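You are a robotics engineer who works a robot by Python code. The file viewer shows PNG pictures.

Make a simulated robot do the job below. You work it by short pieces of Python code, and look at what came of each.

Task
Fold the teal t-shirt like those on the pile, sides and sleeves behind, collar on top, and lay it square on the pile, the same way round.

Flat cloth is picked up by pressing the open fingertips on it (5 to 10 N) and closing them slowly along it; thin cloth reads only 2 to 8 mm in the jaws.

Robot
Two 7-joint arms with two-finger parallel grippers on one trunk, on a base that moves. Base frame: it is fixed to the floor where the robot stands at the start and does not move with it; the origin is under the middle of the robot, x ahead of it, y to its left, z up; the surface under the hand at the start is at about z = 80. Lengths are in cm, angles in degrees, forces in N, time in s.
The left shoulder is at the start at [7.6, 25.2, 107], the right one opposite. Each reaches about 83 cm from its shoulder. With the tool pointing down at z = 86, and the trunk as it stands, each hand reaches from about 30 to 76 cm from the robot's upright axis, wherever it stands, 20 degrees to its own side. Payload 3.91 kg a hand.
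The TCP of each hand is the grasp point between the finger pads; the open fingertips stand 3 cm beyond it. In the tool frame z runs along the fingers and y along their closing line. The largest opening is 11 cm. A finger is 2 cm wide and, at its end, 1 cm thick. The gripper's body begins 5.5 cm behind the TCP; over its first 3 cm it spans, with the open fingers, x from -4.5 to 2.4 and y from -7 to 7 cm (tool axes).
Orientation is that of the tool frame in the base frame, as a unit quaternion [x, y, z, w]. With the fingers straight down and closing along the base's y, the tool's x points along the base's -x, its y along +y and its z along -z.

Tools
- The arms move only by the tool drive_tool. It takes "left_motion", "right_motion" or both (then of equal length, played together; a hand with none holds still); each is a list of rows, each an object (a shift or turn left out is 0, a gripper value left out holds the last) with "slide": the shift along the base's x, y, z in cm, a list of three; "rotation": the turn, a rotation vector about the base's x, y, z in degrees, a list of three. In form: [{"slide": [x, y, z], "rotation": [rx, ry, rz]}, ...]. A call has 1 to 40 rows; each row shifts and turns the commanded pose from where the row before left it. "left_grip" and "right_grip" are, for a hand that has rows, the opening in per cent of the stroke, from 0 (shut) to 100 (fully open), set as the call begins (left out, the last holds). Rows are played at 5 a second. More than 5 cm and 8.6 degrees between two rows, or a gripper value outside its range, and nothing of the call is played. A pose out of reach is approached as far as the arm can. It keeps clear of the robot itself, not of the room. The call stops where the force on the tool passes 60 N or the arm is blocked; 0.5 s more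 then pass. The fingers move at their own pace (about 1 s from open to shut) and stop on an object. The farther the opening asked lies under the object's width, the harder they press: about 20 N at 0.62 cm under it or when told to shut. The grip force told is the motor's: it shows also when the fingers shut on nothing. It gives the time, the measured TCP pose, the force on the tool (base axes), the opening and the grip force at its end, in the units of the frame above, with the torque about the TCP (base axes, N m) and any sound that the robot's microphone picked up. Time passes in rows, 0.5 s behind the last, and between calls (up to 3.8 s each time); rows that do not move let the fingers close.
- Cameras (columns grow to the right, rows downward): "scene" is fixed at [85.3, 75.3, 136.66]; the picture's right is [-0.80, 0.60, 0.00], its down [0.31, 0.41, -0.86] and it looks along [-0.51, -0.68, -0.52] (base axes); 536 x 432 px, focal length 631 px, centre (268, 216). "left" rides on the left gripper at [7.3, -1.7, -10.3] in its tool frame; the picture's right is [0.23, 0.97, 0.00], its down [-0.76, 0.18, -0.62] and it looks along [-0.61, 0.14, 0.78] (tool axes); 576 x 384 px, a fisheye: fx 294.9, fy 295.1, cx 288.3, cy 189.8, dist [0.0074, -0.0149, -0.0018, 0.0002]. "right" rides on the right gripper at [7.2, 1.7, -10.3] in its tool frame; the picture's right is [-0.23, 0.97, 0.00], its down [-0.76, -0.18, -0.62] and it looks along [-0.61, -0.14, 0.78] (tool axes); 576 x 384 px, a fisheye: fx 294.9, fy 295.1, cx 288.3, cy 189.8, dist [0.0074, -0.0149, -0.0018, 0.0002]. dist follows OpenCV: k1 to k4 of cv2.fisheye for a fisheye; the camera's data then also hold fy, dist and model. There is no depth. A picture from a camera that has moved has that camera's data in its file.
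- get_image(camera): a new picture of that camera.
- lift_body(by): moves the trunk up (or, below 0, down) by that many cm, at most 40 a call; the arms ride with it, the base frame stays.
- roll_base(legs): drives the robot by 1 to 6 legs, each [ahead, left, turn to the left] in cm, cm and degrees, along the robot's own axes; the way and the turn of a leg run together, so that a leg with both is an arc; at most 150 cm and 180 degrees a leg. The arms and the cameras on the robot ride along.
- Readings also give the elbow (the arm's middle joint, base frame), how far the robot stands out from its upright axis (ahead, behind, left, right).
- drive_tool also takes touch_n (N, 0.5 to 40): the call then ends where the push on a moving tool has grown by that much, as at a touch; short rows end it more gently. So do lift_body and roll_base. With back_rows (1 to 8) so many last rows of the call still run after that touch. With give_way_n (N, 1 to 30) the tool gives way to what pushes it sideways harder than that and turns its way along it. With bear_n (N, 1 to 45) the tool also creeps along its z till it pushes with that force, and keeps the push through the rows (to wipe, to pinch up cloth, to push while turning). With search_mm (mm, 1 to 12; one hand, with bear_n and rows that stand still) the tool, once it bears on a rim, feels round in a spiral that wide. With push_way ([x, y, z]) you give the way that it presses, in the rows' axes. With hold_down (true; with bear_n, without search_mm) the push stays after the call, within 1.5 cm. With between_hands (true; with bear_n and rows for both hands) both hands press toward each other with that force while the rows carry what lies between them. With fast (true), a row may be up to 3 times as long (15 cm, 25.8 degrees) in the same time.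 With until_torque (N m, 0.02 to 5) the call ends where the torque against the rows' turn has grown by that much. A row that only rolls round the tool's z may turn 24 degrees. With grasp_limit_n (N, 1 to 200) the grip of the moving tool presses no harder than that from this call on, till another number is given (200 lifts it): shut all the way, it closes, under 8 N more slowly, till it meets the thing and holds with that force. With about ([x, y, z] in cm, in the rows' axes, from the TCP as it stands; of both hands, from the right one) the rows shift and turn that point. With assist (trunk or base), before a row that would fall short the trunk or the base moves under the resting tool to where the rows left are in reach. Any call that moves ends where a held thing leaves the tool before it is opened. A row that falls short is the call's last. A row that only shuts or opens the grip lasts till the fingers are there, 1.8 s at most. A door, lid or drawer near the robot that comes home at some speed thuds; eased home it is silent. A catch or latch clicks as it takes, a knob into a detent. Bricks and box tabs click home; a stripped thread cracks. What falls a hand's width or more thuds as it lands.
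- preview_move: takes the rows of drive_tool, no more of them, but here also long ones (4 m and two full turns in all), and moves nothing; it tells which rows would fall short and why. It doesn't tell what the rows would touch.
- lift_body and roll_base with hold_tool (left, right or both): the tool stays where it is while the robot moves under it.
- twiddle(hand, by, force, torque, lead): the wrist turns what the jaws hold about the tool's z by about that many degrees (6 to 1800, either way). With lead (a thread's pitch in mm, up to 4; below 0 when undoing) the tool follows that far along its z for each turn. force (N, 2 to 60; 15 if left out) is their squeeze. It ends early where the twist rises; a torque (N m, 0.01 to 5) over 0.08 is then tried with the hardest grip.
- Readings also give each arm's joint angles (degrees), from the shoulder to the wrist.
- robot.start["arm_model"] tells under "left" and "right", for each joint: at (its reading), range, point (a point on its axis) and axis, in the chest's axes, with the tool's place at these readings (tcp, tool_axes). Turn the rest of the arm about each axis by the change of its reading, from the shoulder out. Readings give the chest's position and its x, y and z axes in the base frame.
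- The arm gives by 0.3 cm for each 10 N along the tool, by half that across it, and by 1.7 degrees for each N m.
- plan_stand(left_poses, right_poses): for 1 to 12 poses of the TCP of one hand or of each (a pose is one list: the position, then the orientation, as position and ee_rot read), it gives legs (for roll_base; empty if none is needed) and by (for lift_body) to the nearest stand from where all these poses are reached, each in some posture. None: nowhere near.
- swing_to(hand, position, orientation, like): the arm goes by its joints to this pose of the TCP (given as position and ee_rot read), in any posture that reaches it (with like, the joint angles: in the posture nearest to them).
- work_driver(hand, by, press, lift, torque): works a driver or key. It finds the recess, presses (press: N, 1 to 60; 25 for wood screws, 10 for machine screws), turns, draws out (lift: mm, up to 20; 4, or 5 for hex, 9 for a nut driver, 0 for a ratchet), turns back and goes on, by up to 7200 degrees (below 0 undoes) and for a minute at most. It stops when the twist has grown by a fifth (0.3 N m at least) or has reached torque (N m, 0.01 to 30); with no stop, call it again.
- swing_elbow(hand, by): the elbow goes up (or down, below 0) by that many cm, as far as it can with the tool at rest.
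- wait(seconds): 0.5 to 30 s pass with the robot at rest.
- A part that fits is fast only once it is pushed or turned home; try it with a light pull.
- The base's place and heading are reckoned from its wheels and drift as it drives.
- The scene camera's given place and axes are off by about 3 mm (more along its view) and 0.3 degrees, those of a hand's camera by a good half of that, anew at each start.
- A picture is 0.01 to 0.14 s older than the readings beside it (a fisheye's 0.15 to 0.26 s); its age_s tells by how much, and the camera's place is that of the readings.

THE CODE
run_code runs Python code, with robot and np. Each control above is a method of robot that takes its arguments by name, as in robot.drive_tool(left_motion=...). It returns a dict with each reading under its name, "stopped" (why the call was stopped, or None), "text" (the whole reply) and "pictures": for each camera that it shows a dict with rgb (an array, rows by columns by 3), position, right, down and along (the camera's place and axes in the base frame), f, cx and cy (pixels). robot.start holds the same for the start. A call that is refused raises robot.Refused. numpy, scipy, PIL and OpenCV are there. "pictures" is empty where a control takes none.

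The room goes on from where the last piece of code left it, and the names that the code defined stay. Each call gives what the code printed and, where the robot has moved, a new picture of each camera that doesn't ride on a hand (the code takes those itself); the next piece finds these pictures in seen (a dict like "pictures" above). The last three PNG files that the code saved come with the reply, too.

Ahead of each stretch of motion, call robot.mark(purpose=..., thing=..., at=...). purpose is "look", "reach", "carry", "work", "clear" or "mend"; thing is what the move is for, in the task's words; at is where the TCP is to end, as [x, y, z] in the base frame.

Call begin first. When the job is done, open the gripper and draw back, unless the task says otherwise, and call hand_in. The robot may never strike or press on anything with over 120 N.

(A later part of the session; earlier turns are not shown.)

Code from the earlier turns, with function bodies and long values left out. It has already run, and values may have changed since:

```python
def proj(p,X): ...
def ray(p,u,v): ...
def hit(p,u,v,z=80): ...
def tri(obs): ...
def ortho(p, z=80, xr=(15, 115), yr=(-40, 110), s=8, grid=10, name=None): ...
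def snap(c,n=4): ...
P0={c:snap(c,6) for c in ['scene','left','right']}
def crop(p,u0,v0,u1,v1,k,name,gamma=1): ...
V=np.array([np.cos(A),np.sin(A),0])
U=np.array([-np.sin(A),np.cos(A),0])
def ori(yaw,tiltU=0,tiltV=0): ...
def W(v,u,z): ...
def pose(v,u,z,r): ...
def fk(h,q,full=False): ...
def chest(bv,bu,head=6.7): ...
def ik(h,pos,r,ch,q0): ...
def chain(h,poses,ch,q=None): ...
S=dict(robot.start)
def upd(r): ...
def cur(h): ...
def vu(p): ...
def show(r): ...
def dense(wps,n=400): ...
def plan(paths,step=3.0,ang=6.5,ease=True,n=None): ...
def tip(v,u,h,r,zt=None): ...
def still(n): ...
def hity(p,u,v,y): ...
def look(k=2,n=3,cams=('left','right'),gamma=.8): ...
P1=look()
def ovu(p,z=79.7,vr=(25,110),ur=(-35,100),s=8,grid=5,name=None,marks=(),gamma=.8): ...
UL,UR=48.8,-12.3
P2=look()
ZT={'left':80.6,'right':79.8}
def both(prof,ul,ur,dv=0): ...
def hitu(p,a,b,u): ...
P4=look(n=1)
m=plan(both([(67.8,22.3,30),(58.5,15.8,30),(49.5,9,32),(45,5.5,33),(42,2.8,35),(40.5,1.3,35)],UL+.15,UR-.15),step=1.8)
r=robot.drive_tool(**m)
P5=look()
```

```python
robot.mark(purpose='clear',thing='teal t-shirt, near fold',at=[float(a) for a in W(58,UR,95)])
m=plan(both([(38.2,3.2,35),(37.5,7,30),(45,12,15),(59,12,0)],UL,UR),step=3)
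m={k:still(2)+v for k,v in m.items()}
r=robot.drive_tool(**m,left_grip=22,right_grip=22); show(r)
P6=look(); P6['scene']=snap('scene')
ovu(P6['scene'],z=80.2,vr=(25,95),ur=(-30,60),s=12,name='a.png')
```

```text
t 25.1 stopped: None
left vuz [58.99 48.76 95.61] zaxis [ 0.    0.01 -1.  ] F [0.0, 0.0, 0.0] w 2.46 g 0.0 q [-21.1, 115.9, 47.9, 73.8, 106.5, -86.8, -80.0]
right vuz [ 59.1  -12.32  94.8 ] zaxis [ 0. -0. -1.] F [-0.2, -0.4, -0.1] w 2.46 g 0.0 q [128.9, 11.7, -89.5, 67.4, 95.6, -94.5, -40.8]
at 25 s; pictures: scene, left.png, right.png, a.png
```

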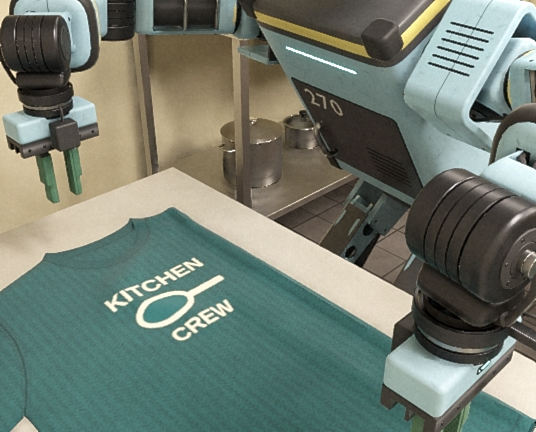

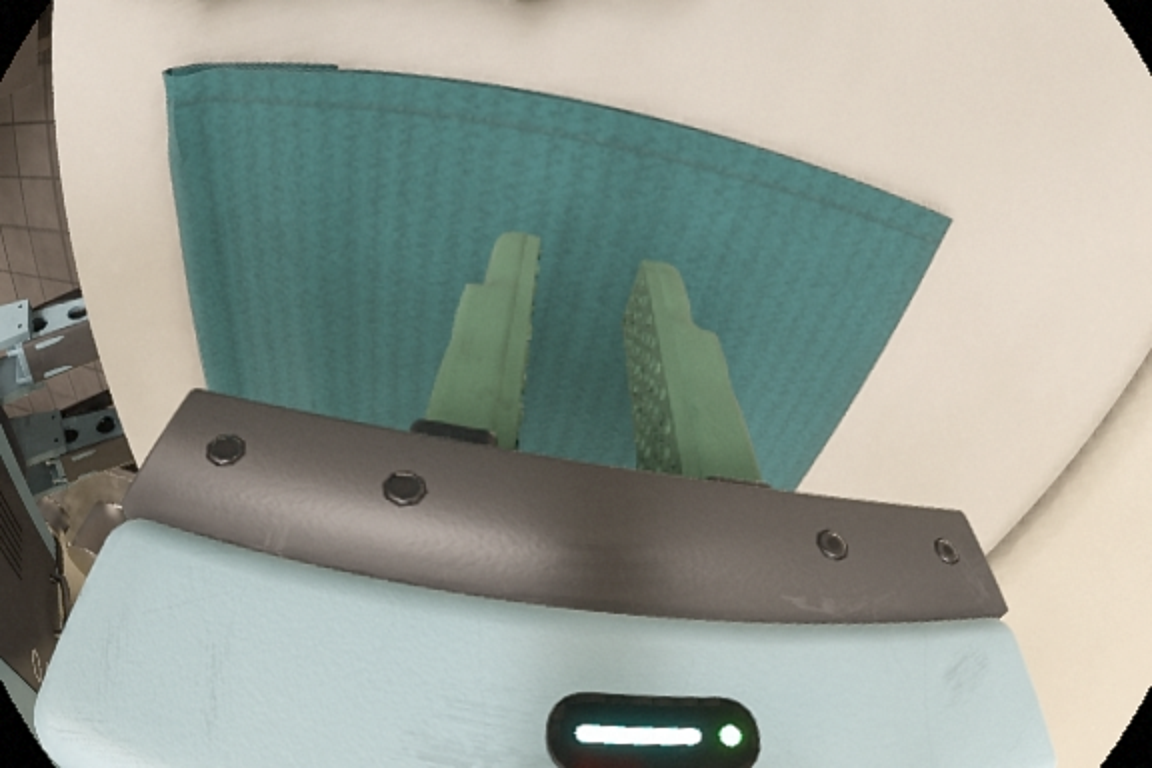

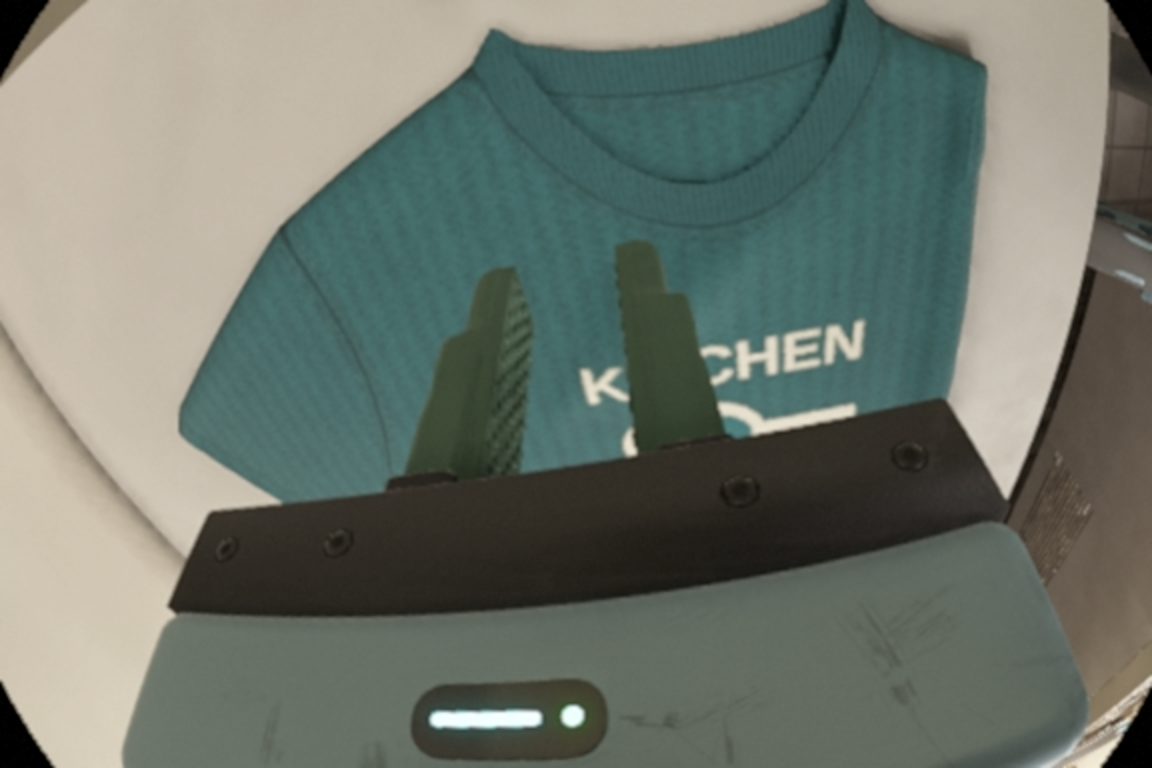

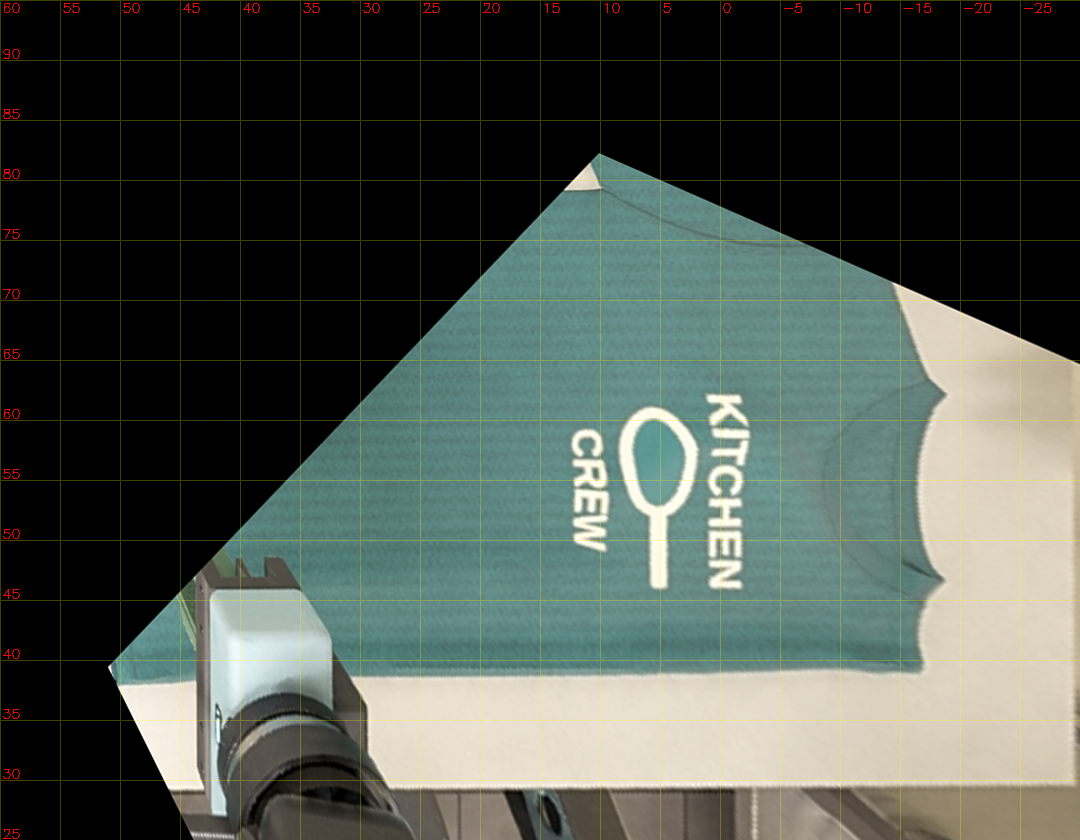

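```python
ovu(P6['left'],z=80.7,vr=(32,85),ur=(30,58),s=18,name='a.png')
ovu(P6['right'],z=80.0,vr=(32,95),ur=(-22,12),s=16,name='b.png')
def T(name,*o):
    X,e=tri([(p,a/2,b/2) for p,a,b in o]); print(name,vu(X),np.round(e,2)); return vu(X)
T('pile top neckF',(P1['left'],708,53),(P2['left'],823,86),(P5['left'],967,132),(P0['left'],834,274))
T('pile top neckN',(P2['left'],48,36),(P5['left'],720,80),(P0['left'],887,60))
T('pile bot neckN',(P2['left'],150,17),(P5['left'],578,41),(P0['left'],859,43))
T('pile bot neckF',(P2['left'],730,72),(P5['left'],875,101),(P0['left'],811,241))
T('far hem',(P5['left'],982,198),(P6['left'],952,219))
T('neckF',(P5['right'],238,127),(P6['right'],492,30))
T('shoulder corner',(P6['right'],986,67),(P6['scene'],2*173,2*207))
for z in (85,86,87):
  print(z,[vu(hit(P0['left'],380+a/5,b/5,z)) for a,b in [(250,905),(560,930),(860,960),(640,3),(975,210)]])
```

```text
pile top neckF [54.91 55.82 84.63] [0.23 0.27 0.3  0.31]
pile top neckN [40.1  54.96 84.46] [0.27 0.23 0.19]
pile bot neckN [39.81 54.71 80.36] [0.42 0.17 0.38]
pile bot neckF [54.33 55.27 80.77] [0.4  0.21 0.25]
far hem [78.52 51.66 80.68] [0.34 0.34]
neckF [ 61.34 -18.4   79.17] [0.01 0.01]
shoulder corner [ 40.19 -14.56  81.68] [0.2 0.2]
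85 [array([61.21, 60.62, 85.  ]), array([60.65, 73.64, 85.  ]), array([59.96, 92.7 , 85.  ]), array([32.73, 63.02, 85.  ]), array([32.06, 79.36, 85.  ])]
86 [array([60.52, 59.88, 86.  ]), array([59.99, 72.5 , 86.  ]), array([59.32, 90.97, 86.  ]), array([32.92, 62.2 , 86.  ]), array([32.28, 78.04, 86.  ])]
87 [array([59.84, 59.14, 87.  ]), array([59.33, 71.35, 87.  ]), array([58.67, 89.24, 87.  ]), array([33.12, 61.39, 87.  ]), array([32.5 , 76.72, 87.  ])]
at 25 s; pictures: a.png, b.png
```

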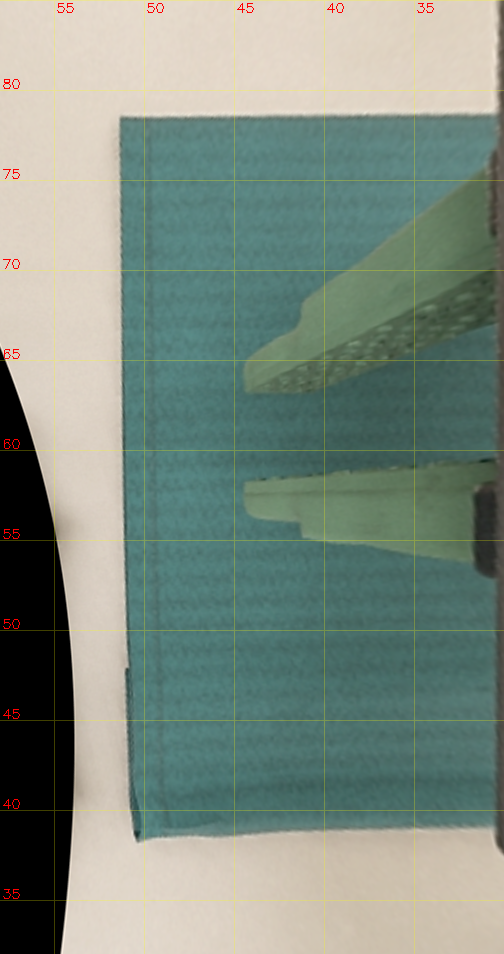

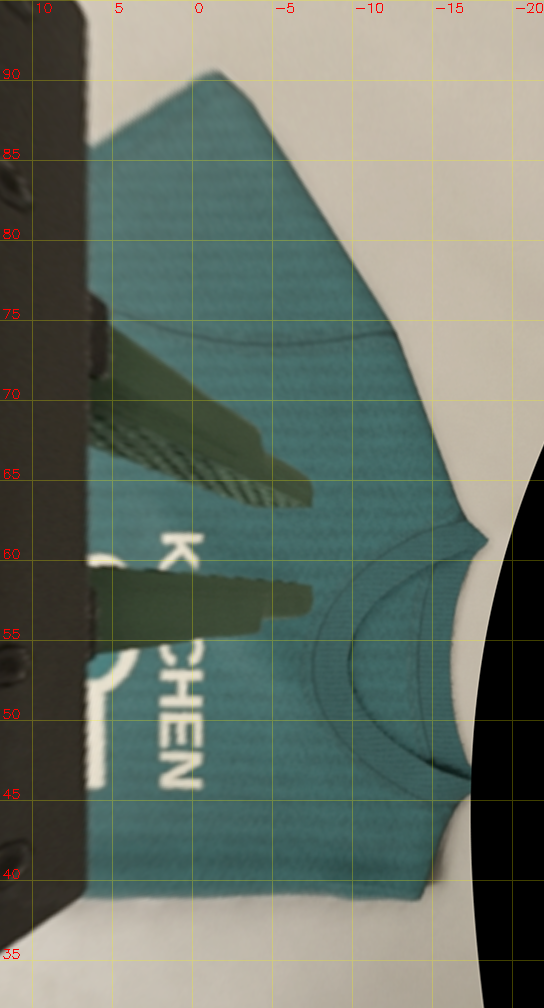

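```python
prof2=[(67.6,0,0),(65.3,0,0),(57,9,0),(48,18,0),(42,24.8,0),(46,22.3,3),(52.5,15.8,12),(57,9.3,20),(61,5.5,24),(64,2.8,25),(65.3,1.3,25),(67.5,4.5,22)]
for bv,bu in [(9,10),(11,12)]:
    print(bv,bu); ch=chest(bv,bu)
    chain('left',[np.r_[p,r.as_quat()] for p,r in [tip(v,UL,h,ori(-90,t)) for v,h,t in prof2]],ch,np.array(S['left_joint angles']))
    chain('right',[np.r_[p,r.as_quat()] for p,r in [tip(v,UR,h,ori(90,t)) for v,h,t in prof2]],ch,np.array(S['right_joint angles']))
crop(P5['left'],0,100,130,330,5,'a.png',.7)
crop(P6['left'],0,80,130,350,4,'b.png',.7)
crop(P5['right'],476,0,576,384,3,'c.png',.7)
```

```text
9 10
left [68. 49. 83.] [-41. 133.  51.  79. 108. -67. -66.] err 0.00 [ 33.  62. 113.]
left [65. 49. 83.] [-38. 130.  49.  86. 106. -67. -62.] err 0.00 [ 31.  64. 113.]
left [57. 49. 92.] [-22. 116.  50. 107. 103. -80. -54.] err 0.00 [ 23.  67. 115.]
left [ 48.  49. 101.] [ -7. 103.  57. 121. 108. -99. -47.] err 0.00 [ 16.  70. 114.]
left [ 42.  49. 108.] [   5.  100.   62.  125.  119. -112.  -42.] err 0.00 [ 13.  70. 114.]
left [ 46.  49. 105.] [  -2.  105.   59.  119.  115. -106.  -46.] err 0.00 [ 16.  69. 115.]
left [53. 49. 98.] [-17. 116.  55. 104. 114. -98. -55.] err 0.00 [ 23.  67. 117.]
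left [58. 49. 92.] [-30. 127.  53.  88. 116. -95. -62.] err 0.00 [ 29.  64. 116.]
left [62. 49. 88.] [-40. 136.  54.  72. 119. -95. -70.] err 0.00 [ 34.  61. 113.]
left [65. 49. 85.] [-46. 143.  55.  59. 120. -96. -76.] err 0.00 [ 37.  58. 111.]
left [67. 49. 84.] [-53. 144.  64.  52. 113. -99. -77.] err 0.00 [ 38.  58. 108.]
left [69. 49. 87.] [ -60.  144.   88.   48.   96. -108.  -77.] err 0.13 [ 39.  57. 106.]
right [ 68. -12.  83.] [119.  37. -95.  84.  88. -83. -43.] err 0.00 [ 48. -27. 105.]
right [ 65. -12.  83.] [119.  40. -95.  91.  88. -83. -39.] err 0.00 [ 47. -29. 105.]
right [ 57. -12.  92.] [128.  49. -91. 112.  95. -92. -27.] err 0.00 [ 44. -33. 109.]
right [ 48. -12. 101.] [139.  55. -84. 126. 110. -99. -16.] err 0.00 [ 41. -36. 114.]
right [ 42. -12. 108.] [ 149.   56.  -78.  130.  125. -105.   -9.] err 0.00 [ 39. -36. 117.]
right [ 46. -12. 105.] [ 144.   54.  -82.  124.  119. -104.  -15.] err 0.00 [ 41. -36. 116.]
right [ 53. -12.  98.] [ 134.   48.  -88.  109.  112. -103.  -26.] err 0.00 [ 44. -33. 112.]
right [ 58. -12.  92.] [ 127.   41.  -93.   93.  110. -103.  -36.] err 0.00 [ 47. -29. 109.]
right [ 62. -12.  88.] [ 123.   34.  -95.   77.  108. -104.  -45.] err 0.00 [ 49. -26. 107.]
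right [ 65. -12.  85.] [ 120.   28.  -96.   65.  107. -104.  -52.] err 0.00 [ 50. -22. 106.]
right [ 67. -12.  84.] [ 119.   26.  -96.   59.  106. -103.  -56.] err 0.00 [ 50. -21. 105.]
right [ 69. -12.  87.] [ 122.   24.  -96.   55.  105. -104.  -58.] err 0.00 [ 51. -20. 107.]
11 12
left [68. 49. 83.] [-39. 132.  50.  86. 106. -66. -60.] err 0.00 [ 34.  65. 113.]
left [65. 49. 83.] [-36. 129.  49.  92. 104. -66. -57.] err 0.00 [ 32.  66. 114.]
left [57. 49. 92.] [-20. 115.  50. 113. 102. -80. -49.] err 0.00 [ 24.  70. 115.]
left [ 48.  49. 101.] [ -5. 103.  57. 126. 110. -99. -42.] err 0.00 [ 17.  72. 114.]
left [ 42.  49. 108.] [   5.  100.   64.  130.  122. -111.  -37.] err 0.00 [ 15.  72. 114.]
left [ 46.  49. 105.] [  -2.  104.   61.  124.  118. -106.  -41.] err 0.00 [ 17.  71. 115.]
left [53. 49. 98.] [-16. 115.  56. 110. 115. -98. -49.] err 0.00 [ 24.  70. 117.]
left [58. 49. 92.] [-29. 125.  54.  95. 116. -94. -57.] err 0.00 [ 30.  67. 116.]
left [62. 49. 88.] [-38. 134.  54.  80. 118. -94. -64.] err 0.00 [ 35.  64. 114.]
left [65. 49. 85.] [-44. 140.  55.  68. 119. -94. -70.] err 0.00 [ 38.  62. 112.]
left [67. 49. 84.] [-47. 143.  55.  63. 120. -93. -72.] err 0.00 [ 39.  61. 111.]
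left [69. 49. 87.] [-45. 144.  57.  59. 119. -95. -74.] err 0.00 [ 40.  60. 112.]
right [ 68. -12.  83.] [119.  42. -95.  90.  88. -83. -42.] err 0.00 [ 49. -28. 105.]
right [ 65. -12.  83.] [119.  45. -95.  96.  87. -83. -38.] err 0.00 [ 48. -29. 106.]
right [ 57. -12.  92.] [128.  54. -91. 116.  95. -92. -27.] err 0.00 [ 44. -33. 109.]
right [ 48. -12. 101.] [ 140.   60.  -84.  131.  111. -100.  -17.] err 0.00 [ 41. -36. 113.]
right [ 42. -12. 108.] [ 150.   61.  -77.  134.  127. -106.  -10.] err 0.00 [ 39. -36. 117.]
right [ 46. -12. 105.] [ 145.   59.  -81.  128.  121. -105.  -15.] err 0.00 [ 41. -35. 115.]
right [ 53. -12.  98.] [ 135.   53.  -88.  114.  113. -103.  -26.] err 0.00 [ 44. -33. 112.]
right [ 58. -12.  92.] [ 127.   46.  -93.   99.  110. -103.  -36.] err 0.00 [ 47. -30. 109.]
right [ 62. -12.  88.] [ 123.   39.  -95.   84.  108. -103.  -44.] err 0.00 [ 49. -26. 107.]
right [ 65. -12.  85.] [ 120.   34.  -96.   73.  107. -103.  -50.] err 0.00 [ 51. -23. 106.]
right [ 67. -12.  84.] [ 119.   31.  -96.   67.  106. -102.  -53.] err 0.00 [ 51. -22. 105.]
right [ 69. -12.  87.] [ 122.   30.  -96.   64.  105. -104.  -55.] err 0.00 [ 51. -21. 107.]
at 25 s; pictures: a.png, b.png, c.png
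```

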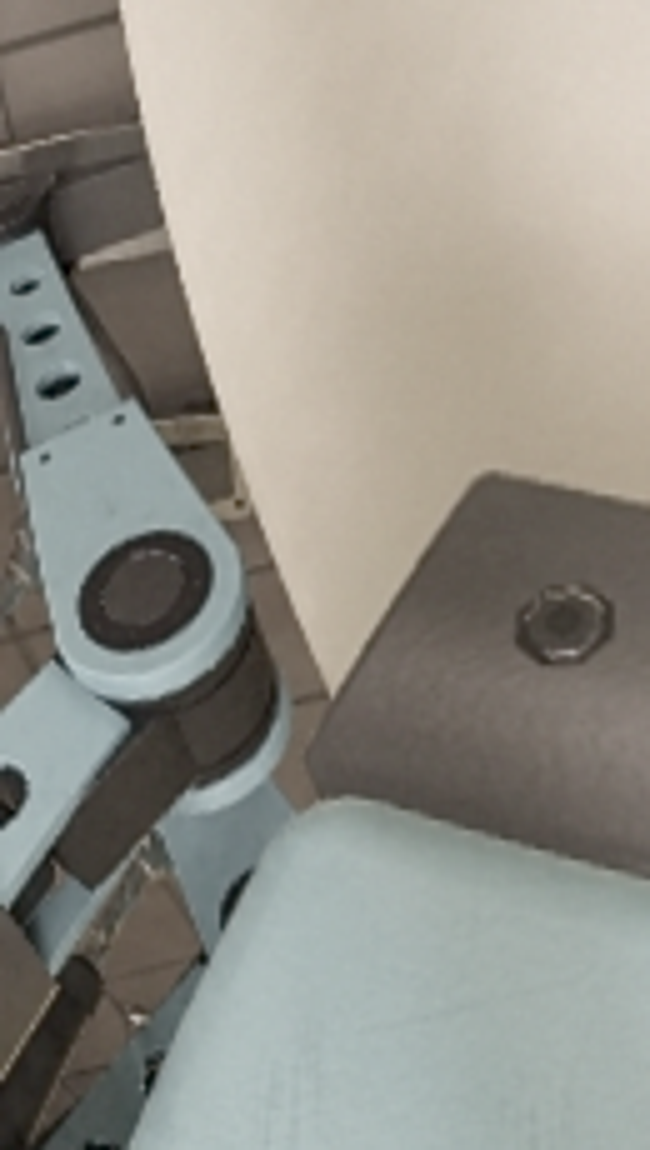

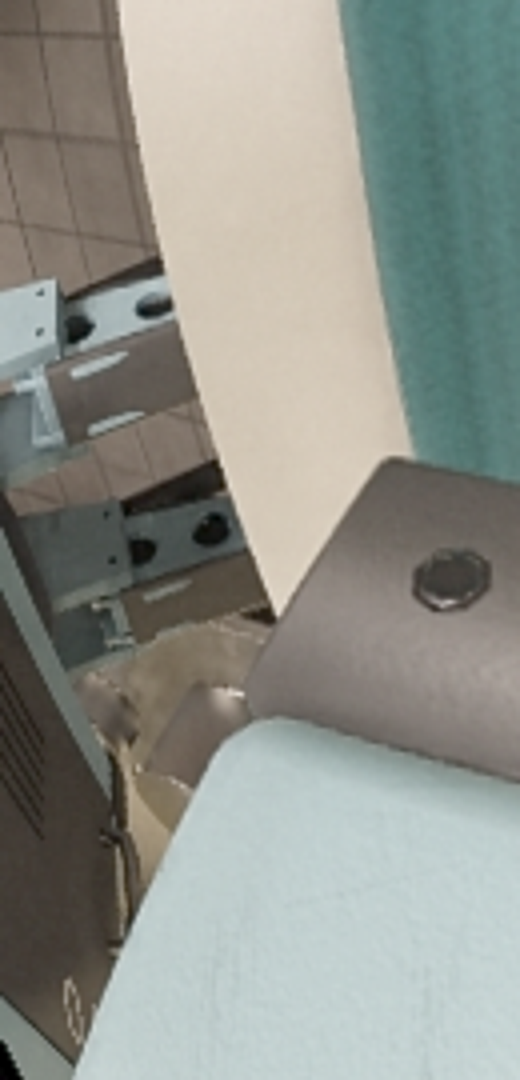

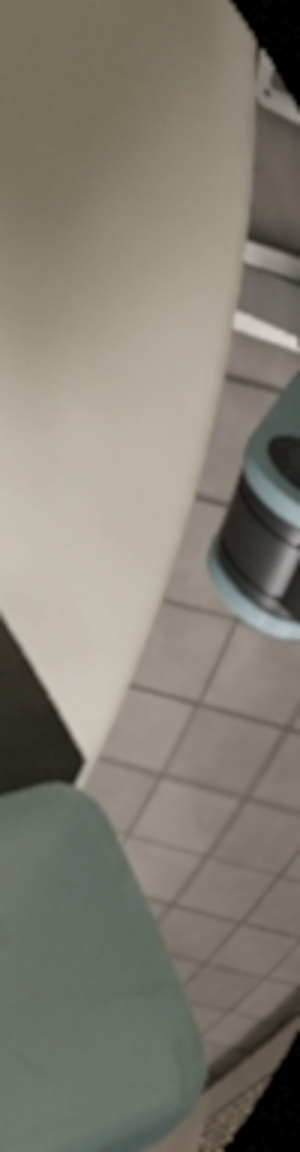

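```python
robot.mark(purpose='reach',thing='teal t-shirt, far side fold line at shoulder and hem',at=[float(a) for a in W(67.6,UR,82.8)])
r=robot.roll_base(legs=[[8.1,10.7,6.7]],hold_tool='both'); show(r); print(r['text'])
P7=look()
ovu(P7['left'],z=80.7,vr=(32,85),ur=(30,58),s=18,name='a.png')
ovu(P7['right'],z=80.0,vr=(32,95),ur=(-22,12),s=16,name='b.png')
```

```text
t 28.6 stopped: None
left vuz [58.78 48.64 95.58] zaxis [ 0.  0. -1.] F [-0.2, 0.4, 0.1] w 2.46 g 0.0 q [-18.2, 119.9, 50.1, 101.3, 107.4, -82.7, -56.8]
right vuz [ 58.89 -12.45  94.79] zaxis [ 0.01 -0.   -1.  ] F [0.0, -0.2, 0.1] w 2.46 g 0.1 q [128.4, 46.8, -86.9, 106.2, 96.2, -96.2, -30.3]
t: 28.6
left_position: [52.7, 55.17, 95.58]
left_ee_rot: [0.665, 0.747, 0.003, 0.0]
left_wrist_force: [-0.2, 0.4, 0.1]
left_wrist_torque: [-0.04, -0.04, 0.01]
left_grip_width: 2.46
left_grasp_force: 0.0
left_joint angles: [-18.2, 119.9, 50.1, 101.3, 107.4, -82.7, -56.8]
left_elbow: [24.0, 66.2, 117.5]
right_position: [59.94, -5.49, 94.79]
right_ee_rot: [0.748, -0.663, 0.003, -0.002]
right_wrist_force: [0.0, -0.2, 0.1]
right_wrist_torque: [0.02, -0.01, 0.01]
right_grip_width: 2.46
right_grasp_force: 0.1
right_joint angles: [128.4, 46.8, -86.9, 106.2, 96.2, -96.2, -30.3]
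right_elbow: [45.01, -32.31, 110.1]
trunk travel left (down, up): [-33.4, 18.1]
robot x, y, heading: [7.02, 10.85, 6.6]
stands out: [56.0, 31.0, 61.0, 54.0]
chest position: [13.11, 11.67, 108.1]
chest axes: [[0.8445, 0.0995, -0.5263], [-0.1171, 0.9931, -0.0001], [0.5226, 0.0618, 0.8503]]
at 29 s; pictures: scene, right.png, a.png, b.png
```

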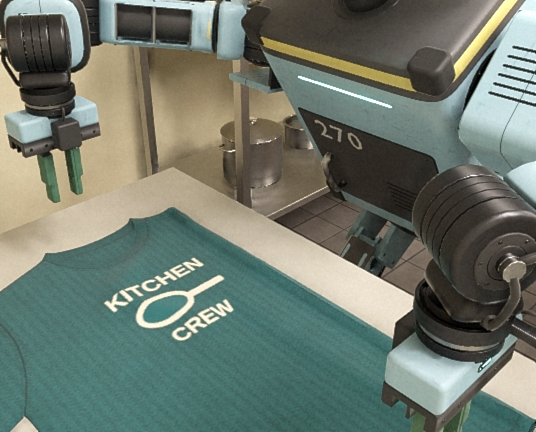

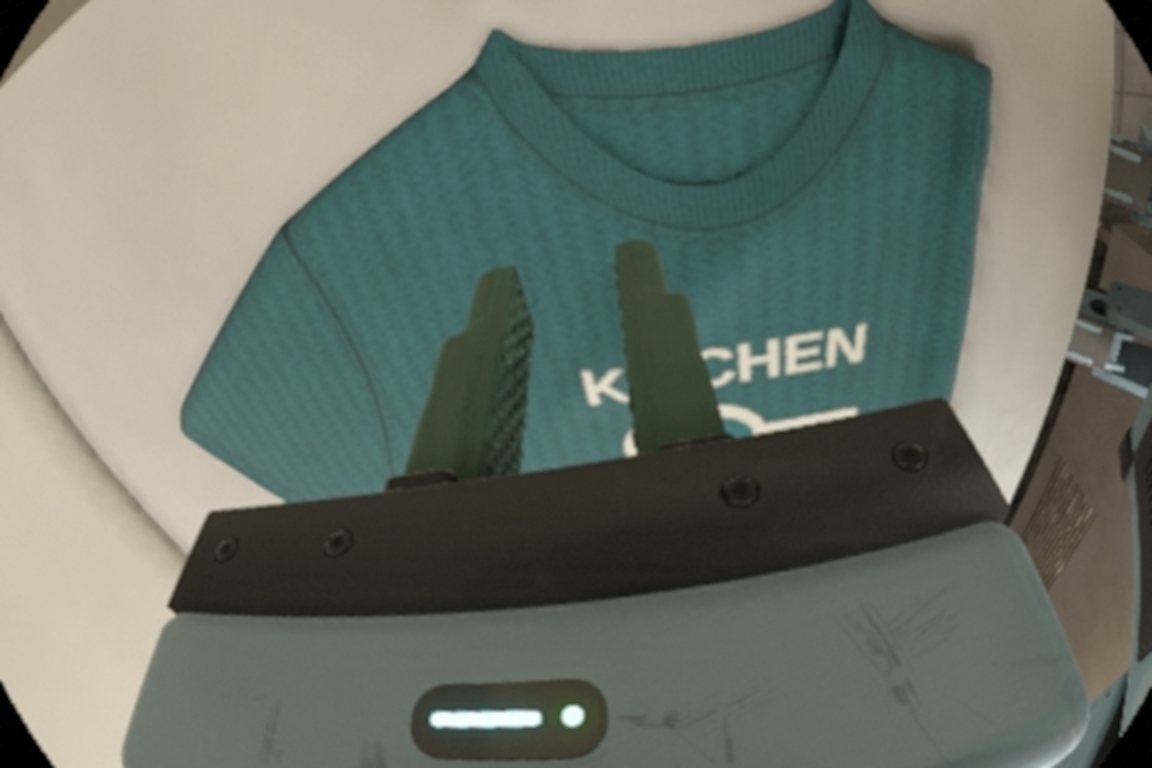

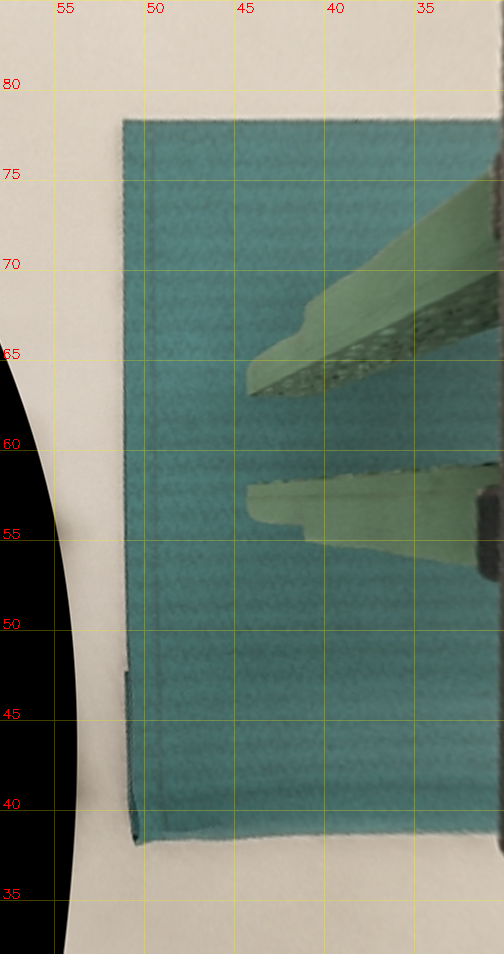

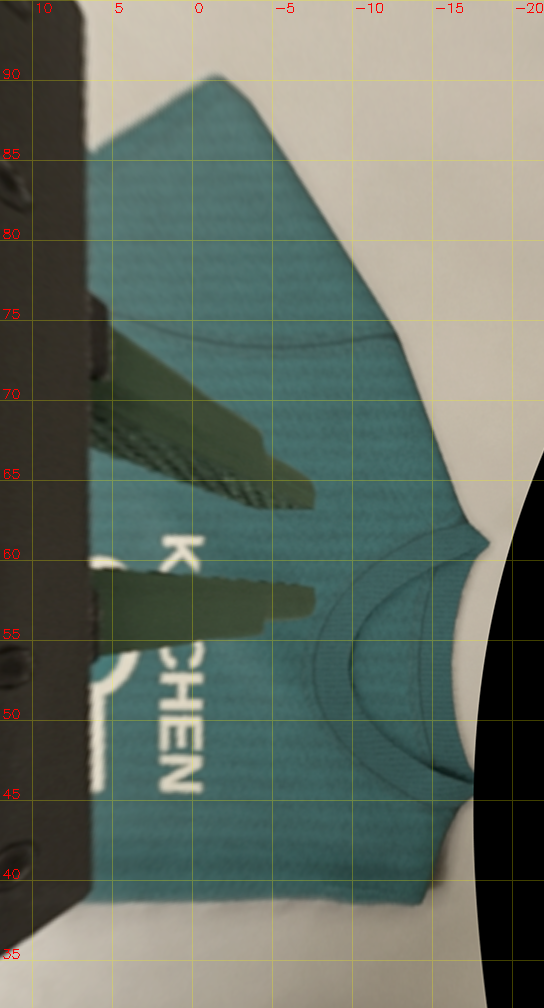

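```python
UL,UR=48.7,-12.0; V2=67.25
prof2=[(V2,1,0),(65,0,0),(57,9,0),(48,18,0),(41.8,24.8,0),(45.7,22.3,3),(52,15.8,12),(56.6,9.3,20),(60.6,5.5,24),(63.7,2.8,25),(65,1.3,25),(67,4.5,20)]
m=plan(both(prof2,UL,UR),step=4,ang=8); t_=robot.preview_move(**m)['text']; print(t_)
m=plan(both([(65.5,7,0),(V2,0.8,0)],UL,UR),step=2.6)
show(robot.drive_tool(**m,left_grip=45,right_grip=45))
r=robot.drive_tool(left_motion=still(7),right_motion=still(7),bear_n=7); show(r); print(r['left_wrist_torque'],r['right_wrist_torque'])
P8=look()
```

```text
every row is in reach
t 30.6 stopped: None
left vuz [67.22 48.71 84.37] zaxis [ 0. -0. -1.] F [-0.2, 0.3, -0.3] w 4.96 g 0.1 q [-37.8, 133.0, 49.7, 79.8, 109.3, -68.7, -66.0]
right vuz [ 67.22 -12.07  83.59] zaxis [ 0.  0. -1.] F [-0.1, -0.3, 0.0] w 4.96 g 0.2 q [117.9, 36.9, -91.5, 84.7, 87.3, -85.9, -42.2]
t 32.2 stopped: None
left vuz [67.21 48.7  83.58] zaxis [ 0.01  0.   -1.  ] F [-1.5, 0.8, 7.6] w 4.96 g 0.2 q [-38.7, 133.2, 49.5, 79.5, 109.0, -67.5, -65.9]
right vuz [ 67.21 -12.03  82.81] zaxis [ 0.  0. -1.] F [0.2, -1.0, 7.0] w 4.96 g 0.0 q [117.0, 36.8, -91.6, 84.2, 86.6, -85.2, -42.4]
[0.01, 0.02, 0.0] [0.07, 0.11, 0.01]
at 32 s; pictures: scene, left.png, right.png
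```

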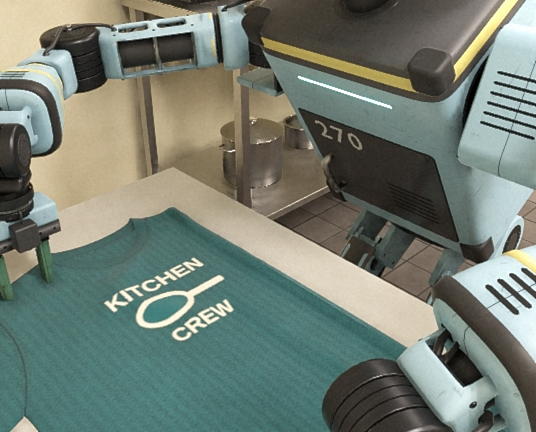

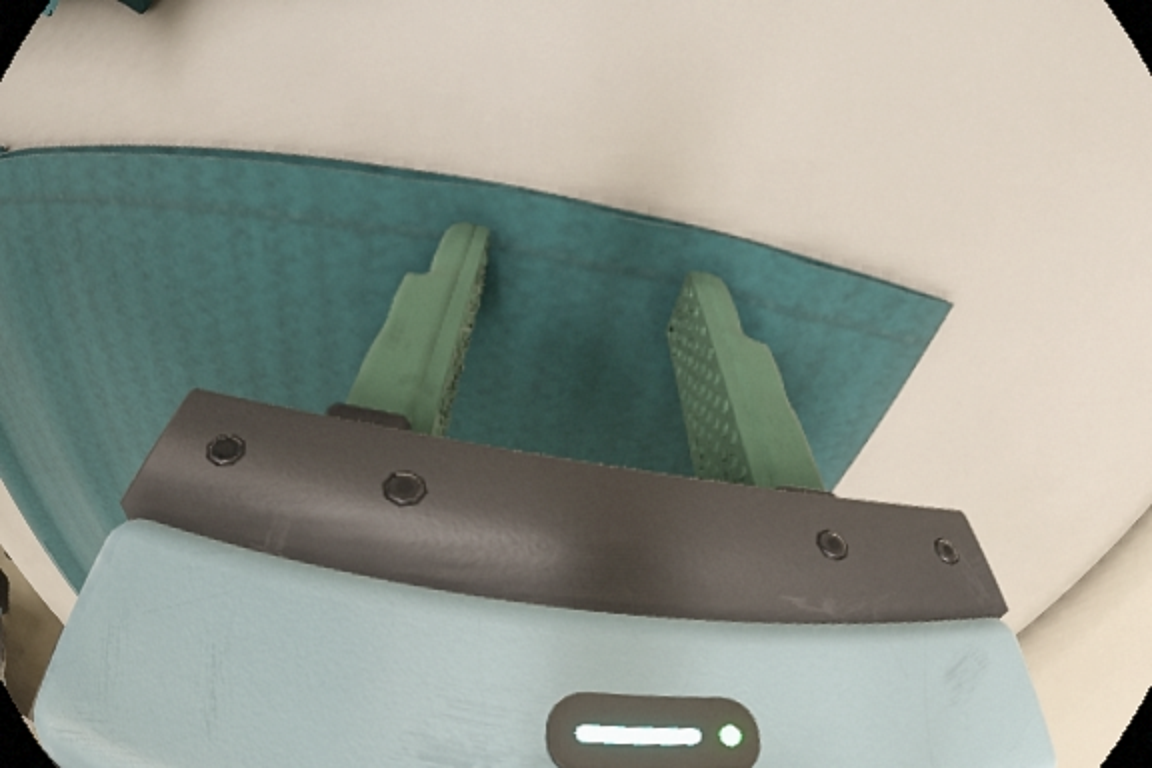

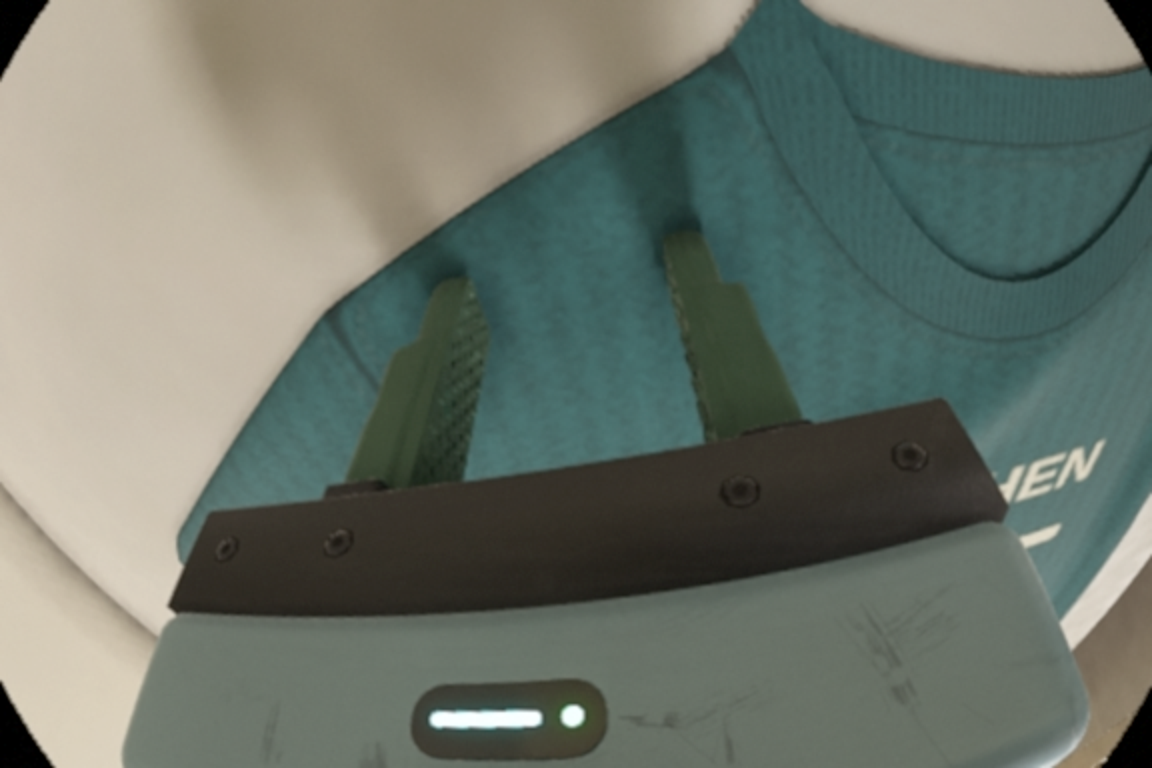

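```python
rows=[{'slide':[float(a) for a in -V*0.107]} for _ in range(21)]
r=robot.drive_tool(left_motion=rows,right_motion=rows,bear_n=7,left_grip=0,right_grip=0,grasp_limit_n=7.5); show(r)
P9=look(n=1)
```

```text
t 36.9 stopped: None
left vuz [65.08 48.7  83.59] zaxis [ 0.01  0.   -1.  ] F [2.0, 0.0, 6.9] w 0.4 g 8.1 q [-36.1, 130.0, 47.9, 86.2, 106.6, -66.8, -62.5]
right vuz [ 65.05 -11.93  82.82] zaxis [ 0.01 -0.   -1.  ] F [1.7, 0.0, 6.9] w 0.48 g 7.4 q [116.7, 39.5, -91.4, 90.8, 85.7, -85.3, -38.4]
at 37 s; pictures: scene, left.png, right.png
```

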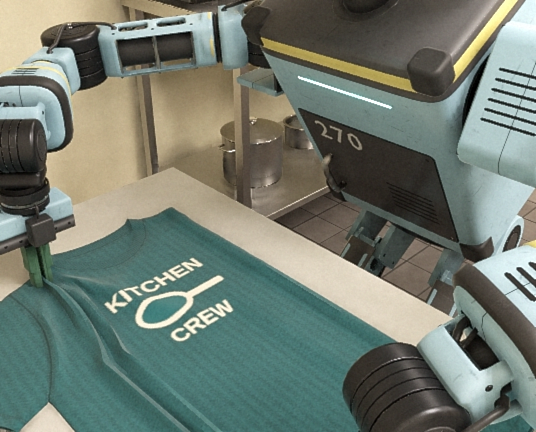

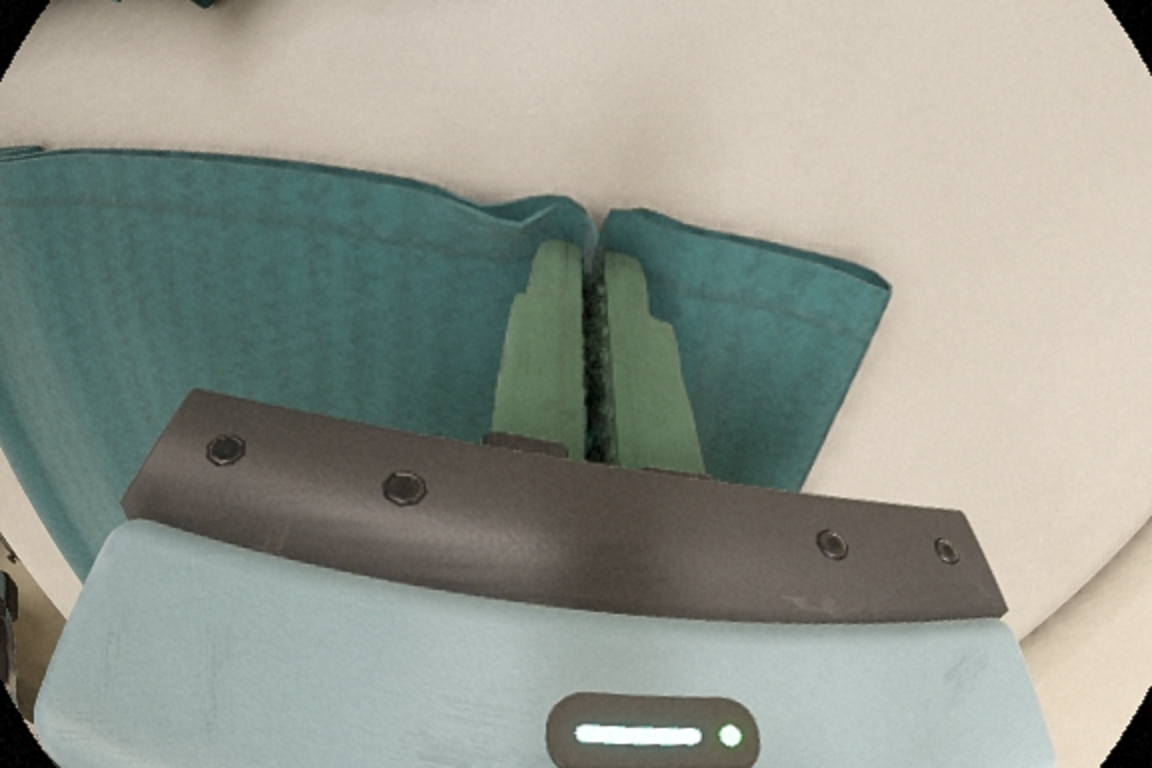

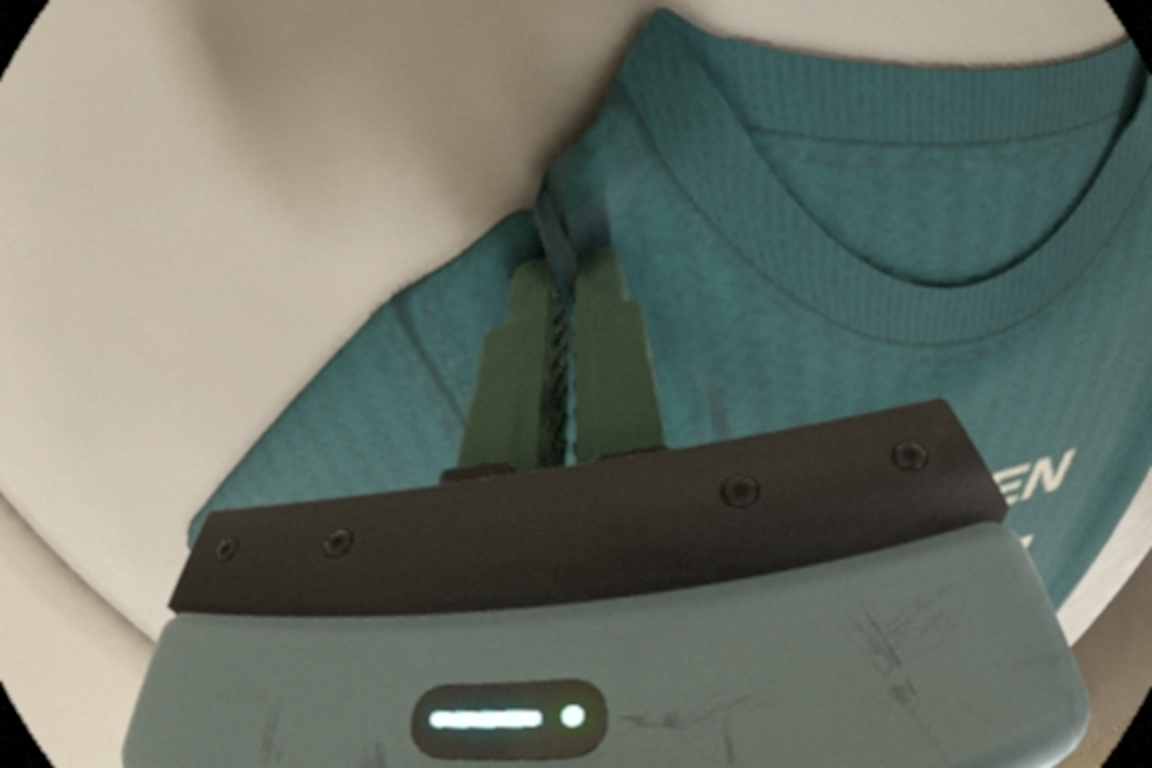

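```python
robot.mark(purpose='work',thing='teal t-shirt, fold the far side and sleeve behind',at=[float(a) for a in W(66.3,UR,83.8)])
m=plan(both([(63.8,2.6,0),(57.5,9.3,0),(49,18,0),(42.0,24.8,0)],UL+.15,UR-.1),step=2.0)
m={k:still(2)+v for k,v in m.items()}
r=robot.drive_tool(**m,left_grip=0,right_grip=0,grasp_limit_n=200); show(r)
P10=look(n=1); P10['scene']=snap('scene',3); crop(P10['scene'],0,0,536,432,2,'a.png',.75)
```

```text
t 41.8 stopped: None
left vuz [ 41.82  48.95 107.98] zaxis [-0.01 -0.   -1.  ] F [0.2, -0.7, -0.1] w 0.36 g 19.8 q [11.3, 100.6, 55.1, 124.0, 119.6, -111.5, -43.5]
right vuz [ 41.86 -12.14 107.14] zaxis [-0.01  0.   -1.  ] F [0.0, 0.6, -0.5] w 0.4 g 20.5 q [143.6, 54.7, -73.4, 130.5, 123.7, -106.3, -7.1]
at 43 s; pictures: scene, left.png, right.png, a.png
```

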